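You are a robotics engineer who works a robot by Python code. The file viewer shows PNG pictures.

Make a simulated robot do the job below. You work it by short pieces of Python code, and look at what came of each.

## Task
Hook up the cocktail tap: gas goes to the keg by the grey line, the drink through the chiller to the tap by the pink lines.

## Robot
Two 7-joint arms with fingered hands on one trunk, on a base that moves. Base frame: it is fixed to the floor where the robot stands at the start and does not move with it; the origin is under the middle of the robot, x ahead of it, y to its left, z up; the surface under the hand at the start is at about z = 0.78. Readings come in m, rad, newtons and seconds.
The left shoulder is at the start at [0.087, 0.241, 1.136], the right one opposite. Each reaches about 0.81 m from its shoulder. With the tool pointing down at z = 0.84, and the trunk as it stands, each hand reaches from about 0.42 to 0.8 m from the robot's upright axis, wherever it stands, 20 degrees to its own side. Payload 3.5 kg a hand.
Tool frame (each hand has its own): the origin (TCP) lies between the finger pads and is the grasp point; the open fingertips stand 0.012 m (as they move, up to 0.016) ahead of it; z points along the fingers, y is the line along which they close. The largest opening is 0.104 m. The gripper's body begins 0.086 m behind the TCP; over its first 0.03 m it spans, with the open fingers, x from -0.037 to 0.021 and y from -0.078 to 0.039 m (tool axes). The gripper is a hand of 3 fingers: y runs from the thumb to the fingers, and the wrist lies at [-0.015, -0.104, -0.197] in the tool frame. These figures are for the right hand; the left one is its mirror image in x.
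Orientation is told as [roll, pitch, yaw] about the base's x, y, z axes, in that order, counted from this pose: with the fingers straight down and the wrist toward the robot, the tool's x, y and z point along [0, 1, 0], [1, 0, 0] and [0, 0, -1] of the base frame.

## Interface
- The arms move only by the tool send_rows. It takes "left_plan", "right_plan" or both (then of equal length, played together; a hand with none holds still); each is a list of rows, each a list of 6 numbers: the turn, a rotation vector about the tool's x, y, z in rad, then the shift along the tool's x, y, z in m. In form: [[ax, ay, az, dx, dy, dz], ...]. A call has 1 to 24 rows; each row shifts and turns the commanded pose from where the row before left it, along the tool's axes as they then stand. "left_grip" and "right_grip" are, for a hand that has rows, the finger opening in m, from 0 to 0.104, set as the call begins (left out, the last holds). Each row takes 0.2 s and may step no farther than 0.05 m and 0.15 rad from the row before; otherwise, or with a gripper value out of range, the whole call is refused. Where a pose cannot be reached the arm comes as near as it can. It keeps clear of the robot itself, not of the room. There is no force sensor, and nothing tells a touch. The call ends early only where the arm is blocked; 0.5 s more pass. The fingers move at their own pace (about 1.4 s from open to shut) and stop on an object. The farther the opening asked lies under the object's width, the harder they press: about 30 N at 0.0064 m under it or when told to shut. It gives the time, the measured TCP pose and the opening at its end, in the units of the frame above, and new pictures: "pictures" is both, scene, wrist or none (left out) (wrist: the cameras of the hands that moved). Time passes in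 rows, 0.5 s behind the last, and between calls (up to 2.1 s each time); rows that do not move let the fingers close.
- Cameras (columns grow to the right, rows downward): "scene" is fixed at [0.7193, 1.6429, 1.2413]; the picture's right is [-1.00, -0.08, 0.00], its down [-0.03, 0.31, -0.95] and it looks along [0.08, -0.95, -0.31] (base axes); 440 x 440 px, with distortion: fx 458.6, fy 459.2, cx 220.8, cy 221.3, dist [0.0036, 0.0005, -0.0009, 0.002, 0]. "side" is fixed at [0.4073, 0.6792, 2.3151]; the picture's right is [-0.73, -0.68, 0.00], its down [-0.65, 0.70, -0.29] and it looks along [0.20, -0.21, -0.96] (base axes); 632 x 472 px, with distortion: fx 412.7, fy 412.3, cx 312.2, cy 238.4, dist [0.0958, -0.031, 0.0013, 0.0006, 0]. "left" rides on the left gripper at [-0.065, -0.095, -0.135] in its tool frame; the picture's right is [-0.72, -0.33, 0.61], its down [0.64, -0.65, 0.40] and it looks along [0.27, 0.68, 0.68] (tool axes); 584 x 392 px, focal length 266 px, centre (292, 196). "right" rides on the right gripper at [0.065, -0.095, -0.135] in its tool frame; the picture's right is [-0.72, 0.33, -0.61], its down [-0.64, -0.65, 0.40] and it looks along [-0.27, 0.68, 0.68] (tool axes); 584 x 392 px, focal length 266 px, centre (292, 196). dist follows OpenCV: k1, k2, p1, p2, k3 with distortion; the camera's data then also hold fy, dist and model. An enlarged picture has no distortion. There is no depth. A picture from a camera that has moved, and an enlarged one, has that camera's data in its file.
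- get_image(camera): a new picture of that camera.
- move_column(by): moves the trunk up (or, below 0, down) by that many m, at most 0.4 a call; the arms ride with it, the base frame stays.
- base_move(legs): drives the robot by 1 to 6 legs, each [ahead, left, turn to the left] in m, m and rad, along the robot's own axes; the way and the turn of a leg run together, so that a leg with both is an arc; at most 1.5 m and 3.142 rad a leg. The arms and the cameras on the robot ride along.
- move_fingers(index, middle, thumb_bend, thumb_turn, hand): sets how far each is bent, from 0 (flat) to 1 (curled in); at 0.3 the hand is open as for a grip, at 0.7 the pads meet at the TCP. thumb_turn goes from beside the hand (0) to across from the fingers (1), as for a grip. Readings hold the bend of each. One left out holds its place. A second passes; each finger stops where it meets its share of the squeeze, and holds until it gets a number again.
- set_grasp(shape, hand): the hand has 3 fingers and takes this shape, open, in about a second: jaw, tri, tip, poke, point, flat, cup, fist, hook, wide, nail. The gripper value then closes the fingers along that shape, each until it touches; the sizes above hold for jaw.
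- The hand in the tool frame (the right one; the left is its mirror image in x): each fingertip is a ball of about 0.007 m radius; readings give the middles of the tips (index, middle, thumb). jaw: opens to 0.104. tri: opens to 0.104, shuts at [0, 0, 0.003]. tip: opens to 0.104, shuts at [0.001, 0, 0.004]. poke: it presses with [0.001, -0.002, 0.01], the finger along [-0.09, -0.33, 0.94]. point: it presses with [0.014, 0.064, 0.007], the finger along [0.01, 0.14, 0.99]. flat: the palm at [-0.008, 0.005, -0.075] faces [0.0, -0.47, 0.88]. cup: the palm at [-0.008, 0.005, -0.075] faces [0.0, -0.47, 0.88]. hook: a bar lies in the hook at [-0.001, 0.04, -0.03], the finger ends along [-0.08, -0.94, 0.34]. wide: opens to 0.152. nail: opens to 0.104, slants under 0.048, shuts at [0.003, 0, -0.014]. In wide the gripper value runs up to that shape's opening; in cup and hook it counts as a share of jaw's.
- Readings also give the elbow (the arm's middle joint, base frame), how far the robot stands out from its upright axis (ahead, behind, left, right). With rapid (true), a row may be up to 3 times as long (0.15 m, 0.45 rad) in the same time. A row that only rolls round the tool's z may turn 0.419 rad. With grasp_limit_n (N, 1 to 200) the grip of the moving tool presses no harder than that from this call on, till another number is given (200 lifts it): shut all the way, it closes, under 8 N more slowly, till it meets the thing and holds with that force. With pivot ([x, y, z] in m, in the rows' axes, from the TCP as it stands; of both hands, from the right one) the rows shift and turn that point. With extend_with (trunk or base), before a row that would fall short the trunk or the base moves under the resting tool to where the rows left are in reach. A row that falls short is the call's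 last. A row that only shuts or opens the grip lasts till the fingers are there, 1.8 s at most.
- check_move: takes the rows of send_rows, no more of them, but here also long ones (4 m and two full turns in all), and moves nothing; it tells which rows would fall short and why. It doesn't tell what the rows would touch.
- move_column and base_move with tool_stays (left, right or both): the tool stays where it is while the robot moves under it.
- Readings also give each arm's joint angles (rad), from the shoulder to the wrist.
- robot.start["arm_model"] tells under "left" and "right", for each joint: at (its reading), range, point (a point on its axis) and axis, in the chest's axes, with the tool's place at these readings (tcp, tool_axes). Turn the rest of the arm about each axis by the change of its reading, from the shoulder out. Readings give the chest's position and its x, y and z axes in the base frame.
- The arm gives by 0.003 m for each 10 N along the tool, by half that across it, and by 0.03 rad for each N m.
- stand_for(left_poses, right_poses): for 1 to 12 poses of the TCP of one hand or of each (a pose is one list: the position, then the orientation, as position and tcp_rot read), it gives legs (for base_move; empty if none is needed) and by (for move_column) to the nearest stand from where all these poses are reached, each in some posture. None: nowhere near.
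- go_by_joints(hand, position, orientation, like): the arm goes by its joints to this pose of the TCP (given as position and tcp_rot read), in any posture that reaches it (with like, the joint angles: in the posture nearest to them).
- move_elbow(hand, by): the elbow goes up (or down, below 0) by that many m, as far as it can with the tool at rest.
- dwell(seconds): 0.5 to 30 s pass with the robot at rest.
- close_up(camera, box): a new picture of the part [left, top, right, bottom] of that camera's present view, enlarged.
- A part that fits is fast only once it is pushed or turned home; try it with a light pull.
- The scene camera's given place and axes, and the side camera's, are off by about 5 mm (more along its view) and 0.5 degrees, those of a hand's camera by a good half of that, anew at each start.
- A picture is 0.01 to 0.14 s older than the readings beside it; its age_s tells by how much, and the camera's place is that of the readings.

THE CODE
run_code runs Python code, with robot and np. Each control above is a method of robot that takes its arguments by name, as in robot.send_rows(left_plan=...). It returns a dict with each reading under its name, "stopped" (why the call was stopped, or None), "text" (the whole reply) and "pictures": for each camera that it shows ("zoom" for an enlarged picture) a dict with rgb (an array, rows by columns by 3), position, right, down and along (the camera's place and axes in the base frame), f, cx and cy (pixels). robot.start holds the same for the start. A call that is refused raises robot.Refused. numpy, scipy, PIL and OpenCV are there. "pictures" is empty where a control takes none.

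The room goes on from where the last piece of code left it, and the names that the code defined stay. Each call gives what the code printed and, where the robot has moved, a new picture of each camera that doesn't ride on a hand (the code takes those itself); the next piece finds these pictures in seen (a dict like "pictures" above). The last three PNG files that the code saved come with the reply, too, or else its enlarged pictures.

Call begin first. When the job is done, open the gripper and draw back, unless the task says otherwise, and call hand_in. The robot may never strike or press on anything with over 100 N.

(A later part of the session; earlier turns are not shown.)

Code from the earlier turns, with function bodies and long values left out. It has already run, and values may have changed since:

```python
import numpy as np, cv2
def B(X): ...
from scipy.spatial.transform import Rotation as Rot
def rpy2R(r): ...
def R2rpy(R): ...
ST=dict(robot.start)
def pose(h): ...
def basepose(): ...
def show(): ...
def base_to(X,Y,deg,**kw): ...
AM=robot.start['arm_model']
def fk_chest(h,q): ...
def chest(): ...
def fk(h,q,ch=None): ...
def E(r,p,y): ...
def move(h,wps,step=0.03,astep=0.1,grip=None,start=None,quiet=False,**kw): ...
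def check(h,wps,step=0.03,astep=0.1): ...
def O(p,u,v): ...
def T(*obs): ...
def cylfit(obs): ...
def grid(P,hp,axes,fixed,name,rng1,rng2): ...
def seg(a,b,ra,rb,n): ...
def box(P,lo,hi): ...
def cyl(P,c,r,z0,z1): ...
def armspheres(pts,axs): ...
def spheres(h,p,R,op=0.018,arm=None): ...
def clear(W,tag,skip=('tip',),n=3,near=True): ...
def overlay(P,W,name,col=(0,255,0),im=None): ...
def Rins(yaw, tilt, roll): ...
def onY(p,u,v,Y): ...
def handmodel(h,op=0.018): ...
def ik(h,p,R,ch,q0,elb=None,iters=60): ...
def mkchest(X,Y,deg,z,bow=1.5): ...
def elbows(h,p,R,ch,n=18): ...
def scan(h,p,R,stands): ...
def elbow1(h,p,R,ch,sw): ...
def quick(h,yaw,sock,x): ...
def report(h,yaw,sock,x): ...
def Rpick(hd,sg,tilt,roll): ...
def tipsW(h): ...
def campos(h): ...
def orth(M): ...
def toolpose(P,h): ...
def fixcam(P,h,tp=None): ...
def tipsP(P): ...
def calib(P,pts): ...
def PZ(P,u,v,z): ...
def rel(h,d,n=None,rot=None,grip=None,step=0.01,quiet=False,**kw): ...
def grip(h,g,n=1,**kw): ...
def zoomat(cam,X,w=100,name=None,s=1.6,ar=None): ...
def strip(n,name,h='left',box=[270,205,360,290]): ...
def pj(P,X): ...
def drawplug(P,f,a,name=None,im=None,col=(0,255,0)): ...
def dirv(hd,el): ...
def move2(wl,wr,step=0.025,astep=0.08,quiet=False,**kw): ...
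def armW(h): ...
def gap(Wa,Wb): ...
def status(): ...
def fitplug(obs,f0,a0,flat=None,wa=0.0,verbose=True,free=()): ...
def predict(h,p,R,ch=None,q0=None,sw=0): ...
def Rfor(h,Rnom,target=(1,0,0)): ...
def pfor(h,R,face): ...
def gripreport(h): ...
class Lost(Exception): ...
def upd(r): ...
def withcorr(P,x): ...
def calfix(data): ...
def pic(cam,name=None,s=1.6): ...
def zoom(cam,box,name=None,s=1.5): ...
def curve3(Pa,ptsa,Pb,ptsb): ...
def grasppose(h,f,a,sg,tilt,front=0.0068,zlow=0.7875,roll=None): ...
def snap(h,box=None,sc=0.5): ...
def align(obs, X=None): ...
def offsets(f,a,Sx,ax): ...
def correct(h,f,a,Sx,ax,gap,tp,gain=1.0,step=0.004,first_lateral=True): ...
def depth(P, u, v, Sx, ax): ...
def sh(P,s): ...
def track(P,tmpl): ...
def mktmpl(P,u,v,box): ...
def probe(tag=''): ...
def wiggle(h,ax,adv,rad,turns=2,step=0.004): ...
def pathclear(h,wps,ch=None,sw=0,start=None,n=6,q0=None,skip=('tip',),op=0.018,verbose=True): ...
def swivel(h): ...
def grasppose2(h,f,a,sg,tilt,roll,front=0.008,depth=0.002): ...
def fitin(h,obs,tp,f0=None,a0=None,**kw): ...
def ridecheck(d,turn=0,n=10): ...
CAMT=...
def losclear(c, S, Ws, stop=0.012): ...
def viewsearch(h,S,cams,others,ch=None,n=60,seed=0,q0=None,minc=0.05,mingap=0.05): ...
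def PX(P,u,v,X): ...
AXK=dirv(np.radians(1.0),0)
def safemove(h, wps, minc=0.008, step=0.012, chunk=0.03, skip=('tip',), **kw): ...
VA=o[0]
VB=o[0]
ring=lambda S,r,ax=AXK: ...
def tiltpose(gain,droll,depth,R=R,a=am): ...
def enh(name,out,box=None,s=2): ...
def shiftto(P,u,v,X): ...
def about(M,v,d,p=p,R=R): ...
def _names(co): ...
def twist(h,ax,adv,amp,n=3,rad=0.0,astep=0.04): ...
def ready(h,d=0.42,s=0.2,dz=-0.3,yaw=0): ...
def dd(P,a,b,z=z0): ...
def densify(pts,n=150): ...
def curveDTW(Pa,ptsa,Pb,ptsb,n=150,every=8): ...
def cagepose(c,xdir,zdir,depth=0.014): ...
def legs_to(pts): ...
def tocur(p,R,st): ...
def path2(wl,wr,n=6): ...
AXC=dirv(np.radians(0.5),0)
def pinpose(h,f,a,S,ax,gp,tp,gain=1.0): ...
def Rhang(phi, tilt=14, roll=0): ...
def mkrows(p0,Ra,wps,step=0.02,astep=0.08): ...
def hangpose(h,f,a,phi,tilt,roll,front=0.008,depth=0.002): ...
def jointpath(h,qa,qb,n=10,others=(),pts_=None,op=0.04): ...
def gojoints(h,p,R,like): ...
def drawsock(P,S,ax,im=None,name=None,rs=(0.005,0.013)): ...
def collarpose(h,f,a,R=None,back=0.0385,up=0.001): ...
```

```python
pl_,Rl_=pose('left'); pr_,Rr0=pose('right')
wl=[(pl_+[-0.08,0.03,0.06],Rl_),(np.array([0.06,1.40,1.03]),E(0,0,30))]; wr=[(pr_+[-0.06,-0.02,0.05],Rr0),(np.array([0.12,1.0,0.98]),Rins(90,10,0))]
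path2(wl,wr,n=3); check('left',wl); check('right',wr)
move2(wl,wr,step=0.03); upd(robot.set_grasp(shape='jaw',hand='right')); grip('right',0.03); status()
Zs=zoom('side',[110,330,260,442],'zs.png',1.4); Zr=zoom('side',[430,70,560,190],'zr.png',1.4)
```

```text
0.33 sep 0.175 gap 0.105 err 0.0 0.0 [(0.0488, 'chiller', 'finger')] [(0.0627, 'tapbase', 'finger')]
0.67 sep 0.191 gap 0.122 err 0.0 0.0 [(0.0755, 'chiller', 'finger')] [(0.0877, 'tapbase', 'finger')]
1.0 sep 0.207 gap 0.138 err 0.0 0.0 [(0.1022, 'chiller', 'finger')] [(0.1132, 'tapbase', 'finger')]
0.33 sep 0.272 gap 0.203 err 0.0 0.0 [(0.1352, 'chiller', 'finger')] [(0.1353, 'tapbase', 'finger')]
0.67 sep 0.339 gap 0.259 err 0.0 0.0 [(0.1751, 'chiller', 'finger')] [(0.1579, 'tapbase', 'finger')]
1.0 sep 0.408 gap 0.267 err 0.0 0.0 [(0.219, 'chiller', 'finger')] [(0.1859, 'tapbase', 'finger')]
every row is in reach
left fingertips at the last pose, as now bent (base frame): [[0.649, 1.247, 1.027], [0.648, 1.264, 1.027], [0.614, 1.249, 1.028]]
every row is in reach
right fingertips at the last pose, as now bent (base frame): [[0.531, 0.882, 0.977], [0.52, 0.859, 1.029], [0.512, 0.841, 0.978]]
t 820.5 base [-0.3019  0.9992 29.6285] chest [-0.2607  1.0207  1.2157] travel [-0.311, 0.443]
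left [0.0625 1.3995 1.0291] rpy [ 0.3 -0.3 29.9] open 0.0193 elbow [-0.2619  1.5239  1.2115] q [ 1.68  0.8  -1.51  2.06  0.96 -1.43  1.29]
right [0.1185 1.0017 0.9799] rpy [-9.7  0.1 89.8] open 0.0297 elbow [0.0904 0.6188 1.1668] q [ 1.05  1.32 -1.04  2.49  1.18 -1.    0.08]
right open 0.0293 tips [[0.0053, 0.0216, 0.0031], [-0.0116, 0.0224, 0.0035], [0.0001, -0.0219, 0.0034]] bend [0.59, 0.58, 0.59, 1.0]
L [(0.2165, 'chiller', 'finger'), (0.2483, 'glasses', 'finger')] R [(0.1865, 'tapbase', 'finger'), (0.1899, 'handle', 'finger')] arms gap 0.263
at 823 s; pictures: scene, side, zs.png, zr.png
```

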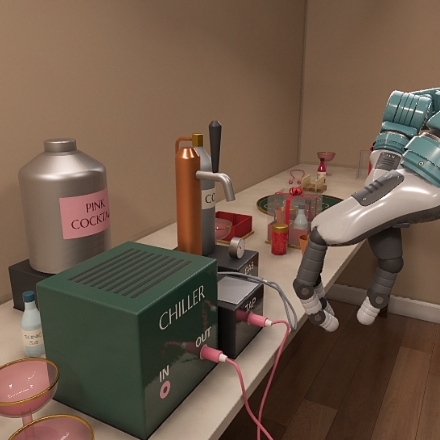

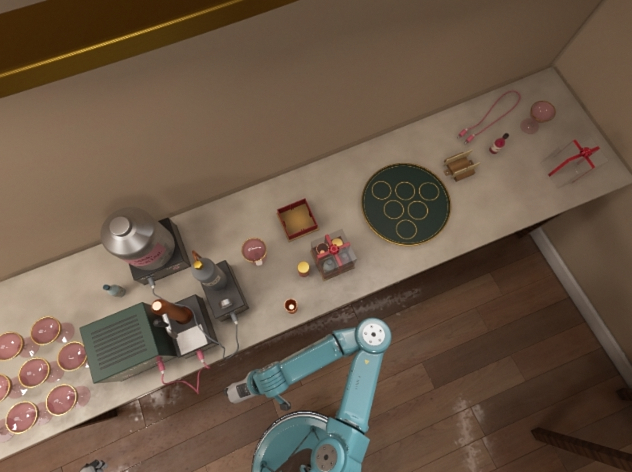

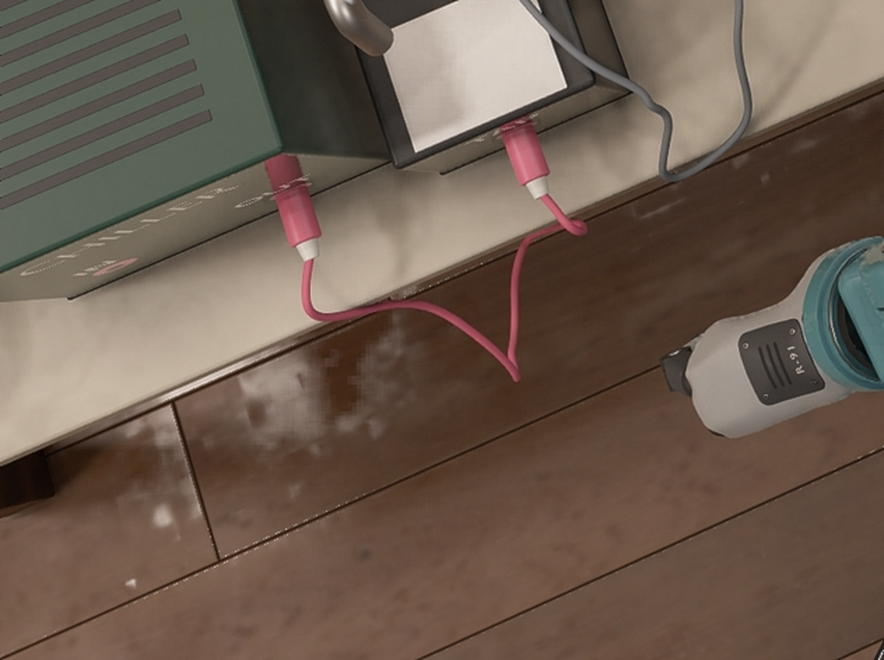

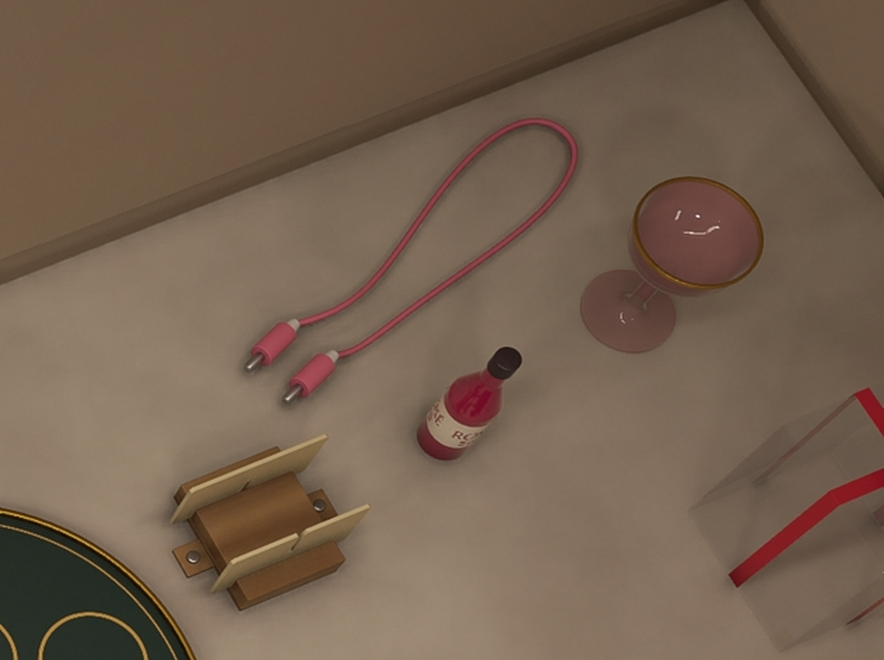

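```python
pts=[(299,323),(325,315),(352,300),(385,268),(412,230),(440,193),(470,158),(500,134),(530,122),(558,128),(574,150),(570,175),(545,208),(510,238),(470,267),(430,296),(390,325),(360,346),(339,354)]
Q=np.array([PZ(Zr,u,v,0.783) for u,v in pts]); print(Q.round(3)); print('len',np.linalg.norm(np.diff(Q,axis=0),axis=1).sum())
for nm,(u,v) in dict(A1face=(260,355),A1tip=(248,369),A1col=(299,323),A2face=(298,386),A2tip=(286,400),A2col=(339,354)).items(): print(nm,PZ(Zr,u,v,0.789))
print('bottle',PZ(Zr,441,437,0.78),'glass',PZ(Zr,628,311,0.78))
for z in (0.55,0.6,0.65): print('loop',PZ(Zs,517,379,z))
print(PZ(Zs,583,228,0.81),PZ(Zs,315,315,0.79))
print({k:v for k,v in ST.items() if 'stand' in k or 'out' in k or 'column' in k})
```

```text
[[ 0.706 -0.16   0.783]
 [ 0.705 -0.182  0.783]
 [ 0.708 -0.207  0.783]
 [ 0.722 -0.243  0.783]
 [ 0.743 -0.278  0.783]
 [ 0.763 -0.314  0.783]
 [ 0.781 -0.351  0.783]
 [ 0.791 -0.383  0.783]
 [ 0.791 -0.41   0.783]
 [ 0.778 -0.427  0.783]
 [ 0.756 -0.428  0.783]
 [ 0.738 -0.413  0.783]
 [ 0.72  -0.381  0.783]
 [ 0.708 -0.343  0.783]
 [ 0.698 -0.302  0.783]
 [ 0.688 -0.262  0.783]
 [ 0.678 -0.222  0.783]
 [ 0.671 -0.193  0.783]
 [ 0.671 -0.175  0.783]]
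len 0.5841847945571367
A1face [ 0.6915 -0.117   0.789 ]
A1tip [ 0.6846 -0.1031  0.789 ]
A1col [ 0.7038 -0.1567  0.789 ]
A2face [ 0.6576 -0.1302  0.789 ]
A2tip [ 0.6509 -0.1164  0.789 ]
A2col [ 0.6692 -0.1712  0.789 ]
bottle [ 0.5824 -0.2118  0.78  ] glass [ 0.6196 -0.3939  0.78  ]
loop [0.1747 1.248  0.55  ]
loop [0.1723 1.2349 0.6   ]
loop [0.1699 1.2217 0.65  ]
[0.2253 1.1186 0.81  ] [0.242  1.2818 0.79  ]
{'stands out': [0.567, 0.24, 0.5, 0.593], "left joints allow a turn about the tool's z of": [3.665, -2.443], "right joints allow a turn about the tool's z of": [0.0, -3.84], 'right hand out of reach, approached as far as the arm can': 'row 1'}
at 823 s; pictures: none, as the robot has not moved
```

```python
SDR=np.array([0.599,1.116,0.83]); print(AXK)
INHnom=(np.array([-0.0195,-0.0036,0.0105]),np.array([-0.967,-0.037,0.25]))
lim=np.array(AM['right']['range']); out=[]
import itertools,time
t0=time.time()
for tilt in (12,16):
 for roll in (15,20,25,30):
  R_=Rins(90,tilt,roll); p_=SDR-AXK*0.007-R_@INHnom[0]; p2_=p_-AXK*0.035
  W,tag=spheres('right',p_,R_); W2,_=spheres('right',p2_,R_)
  print(tilt,roll,clear(W,tag,skip=('tip','finger'),n=2),clear(W2,tag,skip=('tip',),n=2))
print(time.time()-t0)
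```

```text
[0.9998 0.0175 0.    ]
12 15 [(0.0114, 'co2', 'cam'), (0.0216, 'kegbase', 'thumb')] [(0.0051, 'co2', 'wrist'), (0.0226, 'valve', 'wrist')]
12 20 [(0.0216, 'kegbase', 'thumb'), (0.0239, 'keg', 'flange')] [(0.0239, 'co2', 'wrist'), (0.0292, 'tower', 'cam')]
12 25 [(0.0191, 'keg', 'flange'), (0.0216, 'kegbase', 'thumb')] [(0.0168, 'tower', 'cam'), (0.0272, 'chiller', 'finger')]
12 30 [(0.0157, 'keg', 'flange'), (0.0216, 'kegbase', 'thumb')] [(0.0049, 'tower', 'cam'), (0.0233, 'chiller', 'finger')]
16 15 [(0.011, 'co2', 'cam'), (0.0223, 'valve', 'wrist')] [(0.0013, 'co2', 'wrist'), (0.0216, 'valve', 'wrist')]
16 20 [(0.0224, 'kegbase', 'thumb'), (0.0235, 'co2', 'cam')] [(0.0203, 'co2', 'wrist'), (0.0239, 'tapbase', 'finger')]
16 25 [(0.0224, 'kegbase', 'thumb'), (0.0291, 'keg', 'flange')] [(0.0163, 'tower', 'cam'), (0.0224, 'tapbase', 'finger')]
16 30 [(0.0224, 'kegbase', 'thumb'), (0.0259, 'keg', 'flange')] [(0.0038, 'tower', 'cam'), (0.0219, 'tapbase', 'finger')]
0.058767080307006836
at 823 s; pictures: none, as the robot has not moved
```

```python
RD=Rins(90,15,22); pD=SDR-AXK*0.007-RD@INHnom[0]; print(pD)
keyD=[pD,pD-AXK*0.03,pD-AXK*0.03+[0,0,0.06],pD-AXK*0.028+[0,0,0.12],pD-AXK*0.025+[0,0,0.2],pD-AXK*0.025+[0,0,0.3]]
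for p_ in keyD:
    W,tag=spheres('right',p_,RD); print(p_.round(3),clear(W,tag,n=3))
def armclear(W,tag):
    return clear(W,tag,skip=('tip','finger','thumb','cam','flange','palm','hand','body'),n=1)[0]
print(set(spheres('right',pD,RD,arm=fk('right',ST['right_joint angles'])[2:])[1]))
out=[]; t0=time.time()
for X in (-0.02,0.02,0.05):
 for Y in (1.1,1.18,1.26,1.34):
  for deg in (30,45,60,75):
   for z in (1.4,1.47,1.54):
    ch=mkchest(X,Y,deg,z)
    if elbow1('right',pD,RD,ch,-15) is None: continue
    cs=[];q=[1.0,0.7,-1.2,1.5,1.2,-0.8,-0.4]; ok=True
    for p_ in (keyD[0],keyD[1],keyD[4]):
      for sw in (-20,-5):
        q,err,W,tag=predict('right',p_,RD,ch,q,sw)
        if err>0.002: ok=False;break
        cs.append(armclear(W,tag)+(round(float(np.minimum(q-lim[:,0],lim[:,1]-q).min()),2),q.round(2)))
      if not ok: break
    if ok: out.append((min(c[0] for c in cs),min(c[3] for c in cs),X,Y,deg,z,min(cs,key=lambda c:c[0])[1:3],cs[0][4]))
print(time.time()-t0)
for o in sorted(out,key=lambda o:-o[0])[:25]: print(o)
```

```text
[0.5704 1.1211 0.8334]
[0.57  1.121 0.833] [(0.0092, 'kegbase', 'finger'), (0.0171, 'keg', 'finger'), (0.029, 'co2', 'cam')]
[0.54  1.121 0.833] [(0.0255, 'tower', 'cam'), (0.0295, 'co2', 'wrist'), (0.0295, 'tapbase', 'finger')]
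[0.54  1.121 0.893] [(0.0255, 'tower', 'cam'), (0.0311, 'chiller', 'finger'), (0.0344, 'co2', 'wrist')]
[0.542 1.121 0.953] [(0.0263, 'tower', 'cam'), (0.0406, 'co2', 'cam'), (0.0417, 'handle', 'cam')]
[0.545 1.121 1.033] [(0.0421, 'keg', 'finger'), (0.0518, 'tower', 'cam'), (0.0761, 'handle2', 'cam')]
[0.545 1.121 1.133] [(0.0656, 'keg', 'finger'), (0.0771, 'kegtop', 'finger'), (0.0876, 'tower', 'finger')]
{'palm', 'flange', 'fore', 'cam', 'tip', 'upper', 'elbow', 'thumb', 'finger', 'wrist'}
4.887583255767822
(0.0152, 0.45, 0.02, 1.18, 60, 1.54, ('tower', 'fore'), array([-0.02,  0.51, -0.12,  0.67,  1.12, -0.42, -1.42]))
(0.0105, 0.4, 0.05, 1.18, 60, 1.54, ('co2', 'fore'), array([-0.14,  0.48, -0.08,  0.85,  0.9 , -0.43, -1.2 ]))
(0.0102, 0.31, 0.02, 1.1, 75, 1.54, ('co2', 'fore'), array([-0.19,  0.47,  0.12,  0.77,  0.95, -0.41, -1.19]))
(0.0098, 0.69, -0.02, 1.26, 45, 1.47, ('tower', 'fore'), array([ 0.11,  0.67, -0.29,  0.85,  1.11, -0.64, -1.39]))
(0.0089, 0.1, -0.02, 1.18, 75, 1.47, ('co2', 'fore'), array([-0.47,  0.45,  0.53,  1.11,  0.97, -0.68, -1.35]))
(0.0071, 0.14, 0.02, 1.26, 60, 1.47, ('tower', 'fore'), array([-0.43,  0.49,  0.34,  1.19,  0.94, -0.69, -1.38]))
(0.0066, 0.61, 0.05, 1.34, 30, 1.47, ('tower', 'fore'), array([ 0.13,  0.66, -0.43,  0.98,  1.06, -0.67, -1.43]))
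(0.0061, 0.17, 0.05, 1.18, 75, 1.54, ('tower', 'fore'), array([-0.38,  0.31,  0.45,  0.91,  1.  , -0.47, -1.51]))
(0.0061, 0.11, 0.05, 1.26, 60, 1.47, ('co2', 'fore'), array([-0.5 ,  0.42,  0.37,  1.3 ,  0.86, -0.69, -1.32]))
(0.006, 0.28, 0.05, 1.1, 75, 1.54, ('co2', 'fore'), array([-0.27,  0.42,  0.13,  0.92,  0.75, -0.42, -0.98]))
(0.0056, 0.72, 0.02, 1.26, 30, 1.47, ('co2', 'fore'), array([ 0.41,  0.57, -0.76,  0.8 ,  1.08, -0.62, -1.27]))
(0.0049, 0.73, -0.02, 1.34, 30, 1.4, ('tower', 'fore'), array([ 0.31,  0.76, -0.49,  0.99,  1.14, -0.83, -1.41]))
(0.0041, 0.07, 0.02, 1.18, 75, 1.47, ('co2', 'fore'), array([-0.55,  0.34,  0.54,  1.27,  0.85, -0.68, -1.25]))
(0.0041, 0.14, 0.02, 1.34, 45, 1.4, ('co2', 'fore'), array([-0.39,  0.68,  0.25,  1.39,  0.98, -0.88, -1.35]))
(0.0037, 0.54, 0.02, 1.26, 45, 1.47, ('co2', 'fore'), array([-0.07,  0.65, -0.2 ,  1.08,  0.94, -0.66, -1.22]))
(0.0032, 0.19, -0.02, 1.26, 60, 1.47, ('tower', 'fore'), array([-0.31,  0.58,  0.29,  1.  ,  1.07, -0.68, -1.49]))
(0.0024, 0.6, 0.05, 1.1, 60, 1.54, ('valve', 'fore'), array([ 0.08,  0.51, -0.44,  0.77,  0.76, -0.4 , -0.8 ]))
(0.002, 0.57, 0.02, 1.34, 30, 1.4, ('co2', 'fore'), array([ 0.11,  0.78, -0.36,  1.23,  1.02, -0.85, -1.27]))
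(0.0015, 0.2, 0.02, 1.18, 75, 1.54, ('tower', 'fore'), array([-0.31,  0.4 ,  0.43,  0.75, -1.99,  0.47,  1.5 ]))
(0.0014, 0.05, 0.05, 1.18, 75, 1.47, ('co2', 'fore'), array([-0.59,  0.26,  0.54,  1.37,  0.76, -0.68, -1.19]))
(0.0013, 0.23, -0.02, 1.34, 45, 1.4, ('tower', 'fore'), array([-0.24,  0.75,  0.16,  1.21,  1.08, -0.87, -1.43]))
(0.0011, 0.36, -0.02, 1.18, 60, 1.47, ('co2', 'fore'), array([-0.17,  0.63,  0.02,  1.04,  0.93, -0.64, -1.14]))
(0.001, 0.09, 0.05, 1.34, 45, 1.4, ('co2', 'fore'), array([-0.48,  0.62,  0.29,  1.5 ,  0.92, -0.89, -1.31]))
(0.0009, 0.72, -0.02, 1.18, 45, 1.47, ('co2', 'fore'), array([ 0.31,  0.63, -0.57,  0.81,  1.03, -0.61, -1.13]))
(0.0004, 0.73, 0.02, 1.34, 30, 1.47, ('tower', 'fore'), array([ 0.28,  0.64, -0.51,  0.79,  1.19, -0.66, -1.57]))
at 823 s; pictures: none, as the robot has not moved
```

```python
def evalD(x,sws=(-20,-10),verbose=False):
    X,Y,deg,z,tilt,roll=x; R_=Rins(90,tilt,roll); p0_=SDR-AXK*0.007-R_@INHnom[0]; ch=mkchest(X,Y,deg,z)
    if elbow1('right',p0_,R_,ch,-15) is None: return -1
    q=[0,0.5,-0.12,0.7,1.1,-0.45,-1.4]; m=9
    for p_ in (p0_,p0_-AXK*0.026):
        for sw in sws:
            q,err,W,tag=predict('right',p_,R_,ch,q,sw)
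            if err>0.002: return -1
            c=clear(W,tag,skip=('tip','finger','thumb'),n=3); mg=np.minimum(q-lim[:,0],lim[:,1]-q).min()
            if verbose: print(p_.round(3),sw,c,q.round(2))
            m=min(m,c[0][0]-max(0,0.6-q[3])*0.05-max(0,0.3-mg)*0.05-max(0,0.33-abs(q[5]))*0.05)
    return m
rng=np.random.default_rng(0)
for Xmax in (0.03,0.06):
    x=np.array([0.02,1.2,57,1.54,15,22.]); best=evalD(x); sg_=np.array([0.015,0.025,4,0.015,1.5,1.5])
    for i in range(260):
        y=x+rng.normal(size=6)*sg_*rng.choice([0.3,1]); y[0]=min(y[0],Xmax); y[4]=np.clip(y[4],10,17); v=evalD(y)
        if v>best: best=v;x=y
    print(Xmax,best,x.round(3)); evalD(x,sws=(-30,-20,-10,0),verbose=True)
```

```text
0.03 0.018 [ 0.03   1.187 61.437  1.541 10.901 21.931]
[0.571 1.122 0.835] -30 [(0.0192, 'keg', 'flange'), (0.0253, 'tower', 'fore'), (0.0257, 'co2', 'fore')] [-0.06  0.46  0.12  0.67  1.04 -0.55 -1.5 ]
[0.571 1.122 0.835] -20 [(0.0192, 'keg', 'flange'), (0.0256, 'co2', 'fore'), (0.0279, 'kegbase', 'palm')] [-0.06  0.51 -0.04  0.67  1.16 -0.49 -1.45]
[0.571 1.122 0.835] -10 [(0.0192, 'keg', 'flange'), (0.0262, 'co2', 'fore'), (0.0279, 'kegbase', 'palm')] [-0.05  0.57 -0.21  0.67  1.28 -0.44 -1.4 ]
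[0.571 1.122 0.835] 0 [(0.0192, 'keg', 'flange'), (0.0273, 'co2', 'fore'), (0.0279, 'kegbase', 'palm')] [-0.03  0.62 -0.39  0.67  1.41 -0.38 -1.37]
[0.545 1.121 0.835] -30 [(0.0142, 'tower', 'fore'), (0.0189, 'co2', 'fore'), (0.0277, 'valve', 'fore')] [-0.16  0.41  0.16  0.84  0.91 -0.56 -1.37]
[0.545 1.121 0.835] -20 [(0.018, 'co2', 'fore'), (0.0196, 'tower', 'fore'), (0.0254, 'valve', 'fore')] [-0.16  0.48 -0.    0.84  1.   -0.5  -1.28]
[0.545 1.121 0.835] -10 [(0.018, 'co2', 'fore'), (0.0246, 'tower', 'fore'), (0.0247, 'valve', 'fore')] [-0.16  0.55 -0.17  0.84  1.08 -0.43 -1.2 ]
[0.545 1.121 0.835] 0 [(0.0189, 'co2', 'fore'), (0.0255, 'valve', 'fore'), (0.0291, 'tower', 'fore')] [-0.14  0.61 -0.34  0.84  1.16 -0.37 -1.12]
0.06 0.0207 [ 0.033  1.123 67.957  1.545 12.893 25.107]
[0.571 1.122 0.834] -30 [(0.0212, 'keg', 'flange'), (0.0263, 'tower', 'fore'), (0.0275, 'co2', 'fore')] [-0.06  0.44  0.06  0.72  0.8  -0.5  -1.14]
[0.571 1.122 0.834] -20 [(0.0212, 'keg', 'flange'), (0.0275, 'kegbase', 'palm'), (0.0278, 'co2', 'fore')] [-0.06  0.5  -0.11  0.72  0.87 -0.45 -1.05]
[0.571 1.122 0.834] -10 [(0.0212, 'keg', 'flange'), (0.0275, 'kegbase', 'palm'), (0.0288, 'co2', 'fore')] [-0.04  0.56 -0.28  0.72  0.95 -0.4  -0.96]
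[0.571 1.122 0.834] 0 [(0.0212, 'keg', 'flange'), (0.0275, 'kegbase', 'palm'), (0.0304, 'co2', 'fore')] [-0.02  0.61 -0.46  0.72  1.02 -0.35 -0.86]
[0.545 1.121 0.834] -30 [(0.0166, 'tower', 'fore'), (0.0213, 'co2', 'fore'), (0.026, 'valve', 'fore')] [-0.15  0.4   0.07  0.86  0.66 -0.52 -1.  ]
[0.545 1.121 0.834] -20 [(0.0207, 'tower', 'cam'), (0.0209, 'co2', 'fore'), (0.0248, 'valve', 'fore')] [-0.15  0.47 -0.1   0.86  0.71 -0.47 -0.87]
[0.545 1.121 0.834] -10 [(0.0207, 'tower', 'cam'), (0.0214, 'co2', 'fore'), (0.0252, 'valve', 'fore')] [-0.13  0.54 -0.26  0.86  0.75 -0.42 -0.74]
[0.545 1.121 0.834] 0 [(0.0207, 'tower', 'cam'), (0.0229, 'co2', 'fore'), (0.0271, 'valve', 'fore')] [-0.1   0.61 -0.44  0.86  0.77 -0.36 -0.6 ]
at 823 s; pictures: none, as the robot has not moved
```

```python
for x in ([0.04,1.2,59,1.54,13,23],[0.04,1.16,63,1.545,13,24],[0.04,1.24,55,1.535,13,22]):
    print(x,evalD(np.array(x)))
STD=(0.04,1.18,61,1.545); chD=mkchest(*STD); RD=Rins(90,13,23.5); pD=SDR-AXK*0.007-RD@INHnom[0]
qD,err,WD,tagD=predict('right',pD,RD,chD,[0,0.5,-0.12,0.7,1.1,-0.45,-1.4],-15); print(qD.round(2),clear(WD,tagD,skip=('tip','finger','thumb')))
cams=[(0.525,1.48,1.21),(0.54,1.37,1.25),(0.53,1.42,1.22),(0.52,1.40,1.18)]
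for c in cams: print(c,losclear(np.array(c),SDR-AXK*0.004,[WD]))
res=viewsearch('left',SDR-AXK*0.01,cams,[WD],ch=chD,n=150,q0=[1.0,0.5,-1.3,1.3,0.8,-1.0,1.0],minc=0.04,mingap=0.05)
INL=(np.array([0.0195,-0.0036,0.0105]),np.array([0.967,-0.037,0.25]))
for o in res[:14]:
    rear=o[2]+o[3]@(INL[0]-0.04*INL[1]); print(round(o[0],2),o[1],o[2].round(3),o[4].round(2),o[5],round(o[6],3),np.round(o[7],2),'plugdir',(o[3]@INL[1]).round(2),'dist',np.linalg.norm(rear-[0.55,1.116,0.83]).round(3))
print(VA[:2] if 'VA' in globals() else None)
```

```text
[0.04, 1.2, 59, 1.54, 13, 23] 0.016
[0.04, 1.16, 63, 1.545, 13, 24] 0.0191
[0.04, 1.24, 55, 1.535, 13, 22] 0.0106
[-0.07  0.53 -0.18  0.73  1.03 -0.42 -1.23] [(0.0228, 'keg', 'flange'), (0.0257, 'co2', 'fore'), (0.0287, 'kegbase', 'palm')]
(0.525, 1.48, 1.21) (np.float64(0.0025239844125623367), np.float64(0.011910664849736241))
(0.54, 1.37, 1.25) (np.float64(0.004552253089060248), np.float64(0.012259384002983025))
(0.53, 1.42, 1.22) (np.float64(0.003582386796648688), np.float64(0.011972537568979764))
(0.52, 1.4, 1.18) (np.float64(-2.9491717074408078e-05), np.float64(0.013879855043805532))
(np.float64(0.2917731191964802), array([0.525, 1.48 , 1.21 ]))
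at 823 s; pictures: none, as the robot has not moved
```

```python
cams=[(x,y,z) for x in (0.45,0.49,0.53) for y in (1.3,1.38,1.46) for z in (1.25,1.35,1.45)]
t0=time.time()
res=viewsearch('left',SDR-AXK*0.01,cams,[WD],ch=chD,n=80,q0=[1.0,0.5,-1.3,1.3,0.8,-1.0,1.0],minc=0.04,mingap=0.04); print(time.time()-t0,len(res))
seen_=set()
for o in res:
    k=tuple(o[1])
    if k in seen_: continue
    seen_.add(k)
    rear=o[2]+o[3]@(INL[0]-0.04*INL[1]); print(round(o[0],2),o[1],o[2].round(3),o[4].round(2),o[5],round(o[6],3),np.round(o[7],2),'plugdir',(o[3]@INL[1]).round(2),'dist',np.linalg.norm(rear-[0.55,1.116,0.83]).round(3),'los',np.round(losclear(o[1],SDR-AXK*0.004,[WD]),3))
```

```text
6.178451776504517 0
at 823 s; pictures: none, as the robot has not moved
```

```python
print(chD[0]+chD[1]@np.array(AM['left']['point'][1]), chD[0]+chD[1]@np.array(AM['right']['point'][1]))
pt=np.array(AM['left']['point']); print(np.linalg.norm(pt[3]-pt[1]),np.linalg.norm(pt[5]-pt[3]))
def viewsearch2(h,S,cams,others,ch,n=60,seed=0,q0=None,minc=0.04,mingap=0.04,xr=(0.1,0.9),yr=(-0.6,0.6)):
    rng=np.random.default_rng(seed); lim=np.array(AM[h]['range']); out=[]; c0,rr,dd,aa=CAMT[h]; cnt=dict(reach=0,hand=0,ik=0,arm=0,lim=0)
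    for c in cams:
        c=np.array(c,float); u=(S-c)/np.linalg.norm(S-c)
        for i in range(n):
            x=rng.uniform(*xr)*(1 if h=='left' else -1); y=rng.uniform(*yr); v=aa+x*rr+y*dd; v/=np.linalg.norm(v)
            R=(Rot.from_rotvec(u*rng.uniform(-np.pi,np.pi))*Rot.align_vectors([u],[v])[0]).as_matrix(); p=c-R@c0
            if elbow1(h,p,R,ch,-20) is None: cnt['reach']+=1; continue
            W,tag=spheres(h,p,R,op=0.03)
            if clear(W,tag,skip=(),n=1)[0][0]<minc or min(gap(W,o) for o in others)<mingap: cnt['hand']+=1; continue
            q,err,W,tag=predict(h,p,R,ch,q0,-20)
            if err>0.002: cnt['ik']+=1; continue
            mg=np.minimum(q-lim[:,0],lim[:,1]-q).min(); cl=clear(W,tag,skip=(),n=1)[0]; g=min(gap(W,o) for o in others)
            if cl[0]<minc or g<mingap: cnt['arm']+=1; continue
            if mg<0.12: cnt['lim']+=1; continue
            out.append((np.linalg.norm(q-np.array(q0)),c,p,R,q,cl,g,(x,y)))
    print(cnt); return sorted(out,key=lambda o:o[0])
res=viewsearch2('left',SDR-AXK*0.01,cams,[WD],chD,n=80,q0=[1.0,0.0,-1.3,0.8,0.8,-1.0,1.0])
```

```text
[-0.1558  1.3228  1.5445] [0.2649 1.0896 1.5445]
0.3030121614721099 0.27982228288683514
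{'reach': 2027, 'hand': 0, 'ik': 112, 'arm': 0, 'lim': 20}
at 823 s; pictures: none, as the robot has not moved
```

```python
def lsh(x):
    ch=mkchest(*x[:4]); return ch[0]+ch[1]@np.array(AM['left']['point'][1])
for dmax,Xmax in ((0.645,0.065),(0.645,0.045),(0.665,0.055)):
    def ev(x):
        s=lsh(x); d=np.linalg.norm(s-np.array([0.51,1.44,1.30])); return evalD(x)-max(0,d-dmax)*0.5
    rng=np.random.default_rng(1); x=np.array([Xmax,1.28,45,1.51,14,22.]); best=ev(x); sg_=np.array([0.01,0.025,4,0.015,1.5,1.5])
    for i in range(260):
        y=x+rng.normal(size=6)*sg_*rng.choice([0.3,1]); y[0]=min(y[0],Xmax); y[4]=np.clip(y[4],10,17); v=ev(y)
        if v>best: best=v;x=y
    print(dmax,Xmax,best,x.round(3),lsh(x)); evalD(x,sws=(-25,-15,0),verbose=True)
```

```text
0.645 0.065 0.019 [ 0.065  1.229 45.829  1.52  12.505 25.972] [-0.0866  1.4178  1.5197]
[0.571 1.122 0.834] -25 [(0.0196, 'keg', 'flange'), (0.0242, 'co2', 'fore'), (0.026, 'tower', 'fore')] [ 0.02  0.53 -0.33  0.92  0.75 -0.6  -1.05]
[0.571 1.122 0.834] -15 [(0.0196, 'keg', 'flange'), (0.0246, 'co2', 'fore'), (0.0265, 'kegbase', 'palm')] [ 0.06  0.6  -0.51  0.92  0.82 -0.54 -0.94]
[0.571 1.122 0.834] 0 [(0.0196, 'keg', 'flange'), (0.0265, 'kegbase', 'palm'), (0.0273, 'co2', 'fore')] [ 0.15  0.68 -0.79  0.92  0.91 -0.45 -0.78]
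[0.545 1.121 0.834] -25 [(0.0165, 'tower', 'fore'), (0.0194, 'co2', 'fore'), (0.0227, 'valve', 'fore')] [-0.06  0.52 -0.31  1.04  0.65 -0.61 -0.94]
[0.545 1.121 0.834] -15 [(0.0189, 'co2', 'fore'), (0.019, 'tower', 'cam'), (0.0209, 'valve', 'fore')] [-0.02  0.6  -0.48  1.04  0.7  -0.55 -0.81]
[0.545 1.121 0.834] 0 [(0.019, 'tower', 'cam'), (0.0205, 'co2', 'fore'), (0.0225, 'valve', 'fore')] [ 0.07  0.7  -0.77  1.04  0.74 -0.46 -0.6 ]
0.645 0.045 0.0163 [ 0.045  1.231 41.464  1.522 13.914 23.963] [-0.0918  1.4313  1.5217]
[0.571 1.121 0.834] -25 [(0.0205, 'tower', 'fore'), (0.0219, 'co2', 'fore'), (0.0247, 'keg', 'flange')] [ 0.2   0.51 -0.47  0.73  0.94 -0.53 -1.25]
[0.571 1.121 0.834] -15 [(0.0221, 'co2', 'fore'), (0.0247, 'keg', 'flange'), (0.0247, 'tower', 'fore')] [ 0.23  0.56 -0.65  0.73  1.04 -0.47 -1.17]
[0.571 1.121 0.834] 0 [(0.0238, 'co2', 'fore'), (0.0247, 'keg', 'flange'), (0.0293, 'kegbase', 'palm')] [ 0.31  0.62 -0.94  0.73  1.19 -0.39 -1.07]
[0.545 1.121 0.834] -25 [(0.014, 'tower', 'fore'), (0.0171, 'co2', 'fore'), (0.0236, 'valve', 'fore')] [ 0.09  0.52 -0.44  0.89  0.8  -0.55 -1.09]
[0.545 1.121 0.834] -15 [(0.0165, 'co2', 'fore'), (0.0184, 'tower', 'fore'), (0.0215, 'valve', 'fore')] [ 0.13  0.58 -0.62  0.89  0.86 -0.49 -0.99]
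[0.545 1.121 0.834] 0 [(0.0175, 'co2', 'fore'), (0.0217, 'valve', 'fore'), (0.0229, 'tower', 'cam')] [ 0.23  0.66 -0.91  0.89  0.95 -0.4  -0.82]
0.665 0.055 0.02 [ 0.05   1.194 46.127  1.532 12.526 25.457] [-0.1028  1.3819  1.5318]
[0.571 1.122 0.834] -25 [(0.02, 'keg', 'flange'), (0.0265, 'tower', 'fore'), (0.0269, 'kegbase', 'palm')] [ 0.21  0.48 -0.49  0.69  0.88 -0.52 -1.1 ]
[0.571 1.122 0.834] -15 [(0.02, 'keg', 'flange'), (0.0269, 'kegbase', 'palm'), (0.0281, 'co2', 'fore')] [ 0.25  0.53 -0.68  0.69  0.97 -0.47 -1.02]
[0.571 1.122 0.834] 0 [(0.02, 'keg', 'flange'), (0.0269, 'kegbase', 'palm'), (0.0303, 'co2', 'fore')] [ 0.32  0.59 -0.97  0.69  1.12 -0.39 -0.91]
[0.545 1.121 0.834] -25 [(0.0182, 'tower', 'fore'), (0.0203, 'co2', 'fore'), (0.024, 'valve', 'fore')] [ 0.11  0.5  -0.48  0.85  0.73 -0.54 -0.93]
[0.545 1.121 0.834] -15 [(0.0201, 'tower', 'cam'), (0.0205, 'co2', 'fore'), (0.0236, 'valve', 'fore')] [ 0.15  0.55 -0.66  0.85  0.79 -0.49 -0.82]
[0.545 1.121 0.834] 0 [(0.0201, 'tower', 'cam'), (0.0224, 'co2', 'fore'), (0.026, 'valve', 'fore')] [ 0.24  0.63 -0.95  0.85  0.87 -0.41 -0.65]
at 823 s; pictures: none, as the robot has not moved
```

```python
STD=(0.06,1.215,45,1.525); print(evalD(np.array(STD+(13,25.5)))); chD=mkchest(*STD); RD=Rins(90,13,25.5); pD=SDR-AXK*0.007-RD@INHnom[0]
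qD,err,WD,tagD=predict('right',pD,RD,chD,[0.1,0.55,-0.5,0.9,0.8,-0.5,-1.0],-15)
cams=[(x,y,z) for x in (0.47,0.5,0.52) for y in (1.36,1.44,1.5) for z in (1.25,1.32,1.4)]
res=viewsearch2('left',SDR-AXK*0.01,cams,[WD],chD,n=150,q0=[1.0,0.0,-1.3,0.8,0.8,-1.0,1.0])
seen_=set()
for o in res:
    k=tuple(o[1])
    if k in seen_: continue
    seen_.add(k)
    rear=o[2]+o[3]@(INL[0]-0.04*INL[1]); print(round(o[0],2),o[1],o[2].round(3),o[4].round(2),o[5],round(o[6],3),np.round(o[7],2),'plugdir',(o[3]@INL[1]).round(2),'dist',np.linalg.norm(rear-[0.55,1.116,0.83]).round(3),'los',np.round(losclear(o[1],SDR-AXK*0.004,[WD]),3))
resD=res
print(VA[2:5],VB[2:5])
```

```text
0.0179
{'reach': 2876, 'hand': 3, 'ik': 347, 'arm': 0, 'lim': 195}
0.42 [0.47 1.36 1.32] [0.51  1.392 1.15 ] [ 1.14 -0.22 -1.5   0.93  1.02 -0.95  1.05] (0.1635, 'chiller', 'tip') 0.233 [0.78 0.18] plugdir [-0.54  0.63 -0.56] dist 0.419 los [-0.007  0.019]
0.46 [0.5  1.36 1.4 ] [0.568 1.399 1.241] [ 1.27 -0.27 -1.42  0.92  0.93 -0.93  1.15] (0.2181, 'wall', 'finger') 0.279 [0.83 0.55] plugdir [-0.47  0.62 -0.63] dist 0.497 los [-0.002  0.016]
0.47 [0.47 1.36 1.4 ] [0.539 1.399 1.241] [ 1.26 -0.18 -1.42  1.08  0.96 -0.99  1.03] (0.2376, 'kegtop', 'tip') 0.279 [0.82 0.37] plugdir [-0.39  0.71 -0.58] dist 0.495 los [-0.007  0.018]
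0.51 [0.47 1.44 1.32] [0.484 1.462 1.145] [ 1.17 -0.14 -1.43  0.81  1.21 -1.05  0.85] (0.164, 'chiller', 'tip') 0.301 [0.89 0.06] plugdir [-0.64  0.57 -0.51] dist 0.465 los [-0.005  0.017]
0.54 [0.47 1.5  1.32] [0.496 1.496 1.145] [ 1.13 -0.03 -1.41  0.83  1.31 -0.9   1.  ] (0.1761, 'chiller', 'tip') 0.329 [0.79 0.36] plugdir [-0.71  0.28 -0.64] dist 0.493 los [-0.004  0.016]
0.57 [0.5  1.44 1.32] [0.542 1.442 1.148] [ 1.13 -0.18 -1.47  0.77  1.14 -0.77  1.26] (0.1695, 'chiller', 'tip') 0.274 [0.67 0.57] plugdir [-0.67  0.23 -0.7 ] dist 0.456 los [-0.     0.014]
0.57 [0.47 1.36 1.25] [0.468 1.367 1.073] [ 1.02 -0.26 -1.59  0.79  1.12 -0.94  1.25] (0.0788, 'chiller', 'finger') 0.198 [0.73 0.07] plugdir [-0.78  0.37 -0.5 ] dist 0.352 los [-0.011  0.02 ]
0.57 [0.47 1.5  1.4 ] [0.523 1.506 1.231] [ 1.22  0.06 -1.36  1.08  1.16 -0.9   1.22] (0.2627, 'chiller', 'tip') 0.365 [0.73 0.6 ] plugdir [-0.61  0.28 -0.73] dist 0.56 los [-0.002  0.015]
0.58 [0.47 1.44 1.4 ] [0.516 1.458 1.23 ] [ 1.27 -0.09 -1.37  0.96  1.24 -1.02  0.84] (0.2485, 'chiller', 'tip') 0.326 [0.76 0.25] plugdir [-0.5   0.61 -0.62] dist 0.523 los [-0.005  0.016]
0.6 [0.47 1.44 1.25] [0.446 1.424 1.075] [ 1.04 -0.13 -1.51  0.8   1.26 -1.03  1.29] (0.0829, 'chiller', 'tip') 0.257 [0.83 0.12] plugdir [-0.89  0.15 -0.42] dist 0.401 los [-0.007  0.018]
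0.64 [0.52 1.44 1.4 ] [0.52  1.463 1.224] [ 1.3  -0.19 -1.37  0.86  1.1  -1.22  1.36] (0.2423, 'chiller', 'tip') 0.323 [0.82 0.43] plugdir [-0.83  0.27 -0.5 ] dist 0.523 los [0.003 0.013]
0.64 [0.5  1.5  1.32] [0.529 1.482 1.146] [ 1.13 -0.11 -1.43  0.74  1.28 -0.81  1.31] (0.1739, 'chiller', 'tip') 0.313 [0.6  0.59] plugdir [-0.75  0.   -0.66] dist 0.487 los [0.001 0.013]
0.66 [0.5  1.44 1.4 ] [0.559 1.419 1.234] [ 1.22 -0.13 -1.41  0.92  1.29 -0.77  1.23] (0.2317, 'wall', 'finger') 0.292 [0.38 0.56] plugdir [-0.58  0.18 -0.79] dist 0.511 los [-0.     0.014]
0.69 [0.5 1.5 1.4] [0.498 1.496 1.223] [ 1.3  -0.12 -1.34  0.75  1.37 -1.2   1.02] (0.2464, 'chiller', 'tip') 0.357 [0.72 0.24] plugdir [-0.8   0.3  -0.52] dist 0.546 los [0.002 0.013]
0.74 [0.47 1.5  1.25] [0.447 1.462 1.078] [ 1.03 -0.03 -1.47  0.85  1.28 -1.02  1.53] (0.0982, 'chiller', 'tip') 0.292 [0.77 0.35] plugdir [-0.91 -0.15 -0.39] dist 0.435 los [-0.005  0.017]
0.81 [0.52 1.5  1.32] [0.488 1.48  1.147] [ 1.19 -0.18 -1.41  0.7   1.23 -1.21  1.58] (0.1694, 'chiller', 'tip') 0.313 [0.76 0.47] plugdir [-0.93 -0.15 -0.35] dist 0.486 los [0.004 0.011]
0.84 [0.52 1.5  1.4 ] [0.53  1.475 1.225] [ 1.26 -0.09 -1.37  0.91  1.24 -1.09  1.64] (0.2425, 'chiller', 'tip') 0.336 [0.45 0.52] plugdir [-0.82 -0.14 -0.56] dist 0.538 los [0.005 0.011]
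0.85 [0.5  1.44 1.25] [0.475 1.424 1.075] [ 1.05 -0.21 -1.54  0.75  1.12 -1.04  1.71] (0.0836, 'chiller', 'tip') 0.247 [0.81 0.46] plugdir [-0.91 -0.13 -0.39] dist 0.399 los [-0.002  0.015]
0.87 [0.5  1.36 1.32] [0.496 1.351 1.143] [ 1.12 -0.24 -1.54  0.97  1.07 -1.06  1.72] (0.147, 'chiller', 'finger') 0.192 [0.53 0.27] plugdir [-0.85  0.08 -0.51] dist 0.395 los [-0.003  0.016]
0.91 [0.52 1.36 1.4 ] [0.548 1.348 1.225] [ 1.23 -0.27 -1.46  0.99  1.05 -1.01  1.77] (0.1927, 'kegtop', 'tip') 0.229 [0.32 0.44] plugdir [-0.75  0.05 -0.66] dist 0.464 los [0.001 0.015]
0.99 [0.52 1.44 1.32] [0.479 1.421 1.148] [ 1.17 -0.21 -1.46  0.85  1.18 -1.28  1.81] (0.1554, 'chiller', 'finger') 0.259 [0.72 0.37] plugdir [-0.94 -0.17 -0.3 ] dist 0.445 los [0.003 0.012]
1.11 [0.5  1.5  1.25] [0.516 1.421 1.092] [ 1.02 -0.17 -1.52  0.68  1.44 -0.76  1.82] (0.0904, 'chiller', 'finger') 0.245 [0.23 0.43] plugdir [-0.73 -0.57 -0.38] dist 0.411 los [-0.     0.014]
(array([0.4463, 1.4103, 1.0671]), array([[-0.9765, -0.2122,  0.0362],
       [-0.1487,  0.543 , -0.8265],
       [ 0.1557, -0.8125, -0.5618]]), array([ 1.188 , -0.0312, -1.3641,  0.7857,  1.486 , -1.5054,  1.8259])) (array([0.4716, 1.3234, 1.0931]), array([[-0.9992,  0.0166, -0.0369],
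       [ 0.0394,  0.6085, -0.7926],
       [ 0.0093, -0.7934, -0.6086]]), array([ 1.2206, -0.1619, -1.4111,  0.8942,  1.4152, -1.4378,  1.8563]))
at 823 s; pictures: none, as the robot has not moved
```

```python
VD=[o for o in resD if tuple(o[1])==(0.52,1.5,1.32)][0]
fA1=np.array([0.69,-0.10,0.789]); aA1=dirv(np.radians(110),0)
pA,RA=grasppose('left',fA1,aA1,-1,12,front=0.0075); print(pA)
W,tag=spheres('left',pA,RA,op=0.03); print(clear(W,tag,skip=('tip','finger','thumb'),n=4))
limL=np.array(AM['left']['range']); out=[]
for X in (-0.05,0.0,0.04):
 for Y in (-0.25,-0.15,-0.05,0.05,0.15):
  for deg in (-45,-30,-15,0):
   for z in (1.26,1.33):
    ch=mkchest(X,Y,deg,z,bow=5)
    if elbow1('left',pA,RA,ch,-15) is None: continue
    q,err,W,tag=predict('left',pA,RA,ch,[1.2,0.3,-1.3,1.3,0.8,-1.3,2.0],-18)
    if err>0.002: continue
    Rz=Rot.from_euler('z',deg,degrees=True).as_matrix(); pr_=np.array([X,Y,z])+Rz@[0.42,-0.16,-0.25]
    q2,e2,W2,tag2=predict('right',pr_,E(0,0,deg+20),ch,[1.2,0.8,-1.3,2,0.8,-1.3,1.0],-18)
    out.append((round(float(np.minimum(q-limL[:,0],limL[:,1]-q).min()),2),X,Y,deg,z,q.round(2),armclear(W,tag),clear(W2,tag2,n=1)[0],round(gap(W,W2),3)))
for o in sorted(out,key=lambda o:-o[0])[:20]: print(o)
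```

```text
roll -4.0 tips z [0.7875 0.7907 0.788 ] along [-0.0238 -0.0075 -0.0189]
[ 0.6963 -0.1181  0.7915]
[(0.0277, 'rose', 'cam'), (0.0576, 'jig', 'palm'), (0.079, 'counter', 'palm'), (0.0888, 'wall', 'palm')]
(0.92, 0.0, -0.25, -45, 1.33, array([ 0.45,  0.75, -0.61,  0.98,  0.11, -1.08,  1.43]), (0.0309, 'rose', 'wrist'), (-0.1398, 'wallR', 'elbow'), np.float64(0.371))
(0.86, -0.05, -0.25, -45, 1.26, array([ 0.59,  0.85, -0.63,  0.99,  0.24, -1.15,  1.29]), (0.0306, 'rose', 'wrist'), (-0.1398, 'wallR', 'elbow'), np.float64(0.371))
(0.82, 0.0, -0.25, -30, 1.26, array([ 0.87,  0.61, -1.03,  0.94,  0.25, -1.19,  1.34]), (0.0307, 'rose', 'wrist'), (-0.1691, 'wallR', 'elbow'), np.float64(0.371))
(0.82, 0.04, -0.25, -30, 1.33, array([ 0.76,  0.54, -1.04,  0.86,  0.14, -1.1 ,  1.48]), (0.0311, 'rose', 'wrist'), (-0.1691, 'wallR', 'elbow'), np.float64(0.371))
(0.81, 0.04, -0.25, -45, 1.33, array([ 0.29,  0.78, -0.54,  1.21,  0.06, -1.2 ,  1.5 ]), (0.0312, 'rose', 'wrist'), (-0.1398, 'wallR', 'elbow'), np.float64(0.371))
(0.74, 0.04, -0.15, -45, 1.33, array([ 0.62,  0.65, -0.91,  1.01,  0.15, -1.27,  1.62]), (0.0319, 'rose', 'wrist'), (-0.0398, 'wallR', 'elbow'), np.float64(0.371))
(0.71, 0.0, -0.25, -45, 1.26, array([ 0.36,  0.89, -0.5 ,  1.3 ,  0.19, -1.3 ,  1.38]), (0.0308, 'rose', 'wrist'), (-0.1398, 'wallR', 'elbow'), np.float64(0.371))
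(0.7, -0.05, -0.15, -45, 1.26, array([ 0.89,  0.64, -0.94,  0.73,  0.28, -1.17,  1.37]), (0.0307, 'rose', 'wrist'), (-0.0398, 'wallR', 'elbow'), np.float64(0.371))
(0.68, 0.0, -0.15, -45, 1.33, array([ 0.75,  0.57, -0.94,  0.72,  0.19, -1.11,  1.53]), (0.0314, 'rose', 'wrist'), (-0.0398, 'wallR', 'elbow'), np.float64(0.371))
(0.68, 0.04, -0.25, -30, 1.26, array([ 0.76,  0.7 , -1.  ,  1.21,  0.21, -1.32,  1.43]), (0.0309, 'rose', 'wrist'), (-0.1691, 'wallR', 'elbow'), np.float64(0.371))
(0.68, 0.04, -0.25, -15, 1.26, array([ 1.04,  0.27, -1.28,  0.72,  0.28, -1.13,  1.33]), (0.0306, 'rose', 'wrist'), (-0.1635, 'wallR', 'elbow'), np.float64(0.304))
(0.67, 0.04, -0.15, -30, 1.26, array([ 0.97,  0.44, -1.21,  0.94,  0.28, -1.34,  1.51]), (0.0312, 'rose', 'wrist'), (-0.0691, 'wallR', 'elbow'), np.float64(0.339))
(0.65, 0.0, -0.05, -45, 1.26, array([ 0.99,  0.45, -1.13,  0.69,  0.32, -1.3 ,  1.52]), (0.0313, 'rose', 'wrist'), (0.0602, 'wallR', 'elbow'), np.float64(0.371))
(0.64, 0.0, -0.15, -45, 1.26, array([ 0.72,  0.75, -0.88,  1.11,  0.24, -1.37,  1.49]), (0.0312, 'rose', 'wrist'), (-0.0398, 'wallR', 'elbow'), np.float64(0.371))
(0.62, 0.04, -0.25, -45, 1.26, array([ 0.21,  0.9 , -0.42,  1.49,  0.15, -1.39,  1.44]), (0.031, 'rose', 'wrist'), (-0.1398, 'wallR', 'elbow'), np.float64(0.371))
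(0.54, 0.04, -0.05, -45, 1.26, array([ 0.91,  0.54, -1.13,  0.99,  0.3 , -1.47,  1.63]), (0.032, 'rose', 'wrist'), (0.0602, 'wallR', 'elbow'), np.float64(0.371))
(0.53, 0.04, -0.15, -45, 1.26, array([ 0.62,  0.79, -0.85,  1.33,  0.22, -1.48,  1.57]), (0.0316, 'rose', 'wrist'), (-0.0398, 'wallR', 'elbow'), np.float64(0.371))
at 823 s; pictures: none, as the robot has not moved
```

```python
wl=[ready('left',0.45,0.2,-0.2,yaw=20)]; wr=[ready('right',0.45,0.13,-0.2,yaw=20)]
print(wl[0][0],wr[0][0]); path2(wl,wr,n=3); check('left',wl); check('right',wr)
move2(wl,wr,step=0.03); r=upd(robot.move_column(by=0.05)); show(); status()
ridecheck([0.02,-0.9,0])
```

```text
[-0.0095  1.3955  1.0157] [0.1536 1.1087 1.0157]
0.33 sep 0.374 gap 0.231 err 0.0 0.0 [(0.2385, 'chiller', 'finger')] [(0.1582, 'handle', 'finger')]
0.67 sep 0.348 gap 0.213 err 0.0 0.0 [(0.2615, 'chiller', 'finger')] [(0.1317, 'handle', 'finger')]
1.0 sep 0.33 gap 0.173 err 0.0 0.0 [(0.2853, 'chiller', 'finger')] [(0.1102, 'handle', 'finger')]
every row is in reach
left fingertips at the last pose, as now bent (base frame): [[0.583, 1.279, 1.013], [0.575, 1.294, 1.013], [0.548, 1.269, 1.014]]
every row is in reach
right fingertips at the last pose, as now bent (base frame): [[0.613, 0.96, 1.013], [0.623, 0.946, 1.013], [0.577, 0.936, 1.014]]
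t 825.9 base [-0.3018  0.9992 29.6285] chest [-0.262   1.0197  1.2185] travel [-0.311, 0.443]
left [-0.0102  1.3959  1.0173] rpy [-0.1 -0.  49.6] open 0.0193 elbow [-0.2808  1.5315  1.2084] q [ 1.65  0.87 -1.53  2.31  0.92 -1.72  1.73]
right [0.1549 1.1072 1.0168] rpy [-0.1  0.  49.7] open 0.0298 elbow [0.1558 0.7618 1.127 ] q [ 1.23  0.78 -1.05  2.27  0.88 -1.55  0.95]
t 827.1 base [-0.3018  0.9992 29.6285] chest [-0.2726  1.0153  1.2661] travel [-0.361, 0.393]
left [-0.0094  1.397   1.0662] rpy [-0.1  0.2 49.7] open 0.0193 elbow [-0.2836  1.5025  1.1643] q [ 1.14  0.75 -0.98  2.26  0.71 -1.97  1.44]
right [0.1552 1.1092 1.0665] rpy [-0.2 -0.4 49.5] open 0.0298 elbow [0.1305 0.7733 1.132 ] q [ 1.02  0.67 -0.84  2.23  0.8  -1.67  0.8 ]
L [(0.3004, 'chiller', 'finger'), (0.3313, 'glasses', 'finger')] R [(0.1103, 'handle', 'finger'), (0.1453, 'handle2', 'finger')] arms gap 0.174
left (0.2738, 'handle', 'finger', np.float64(0.3))
right (0.1103, 'handle', 'finger', np.float64(0.0))
at 827 s; pictures: scene, side
```

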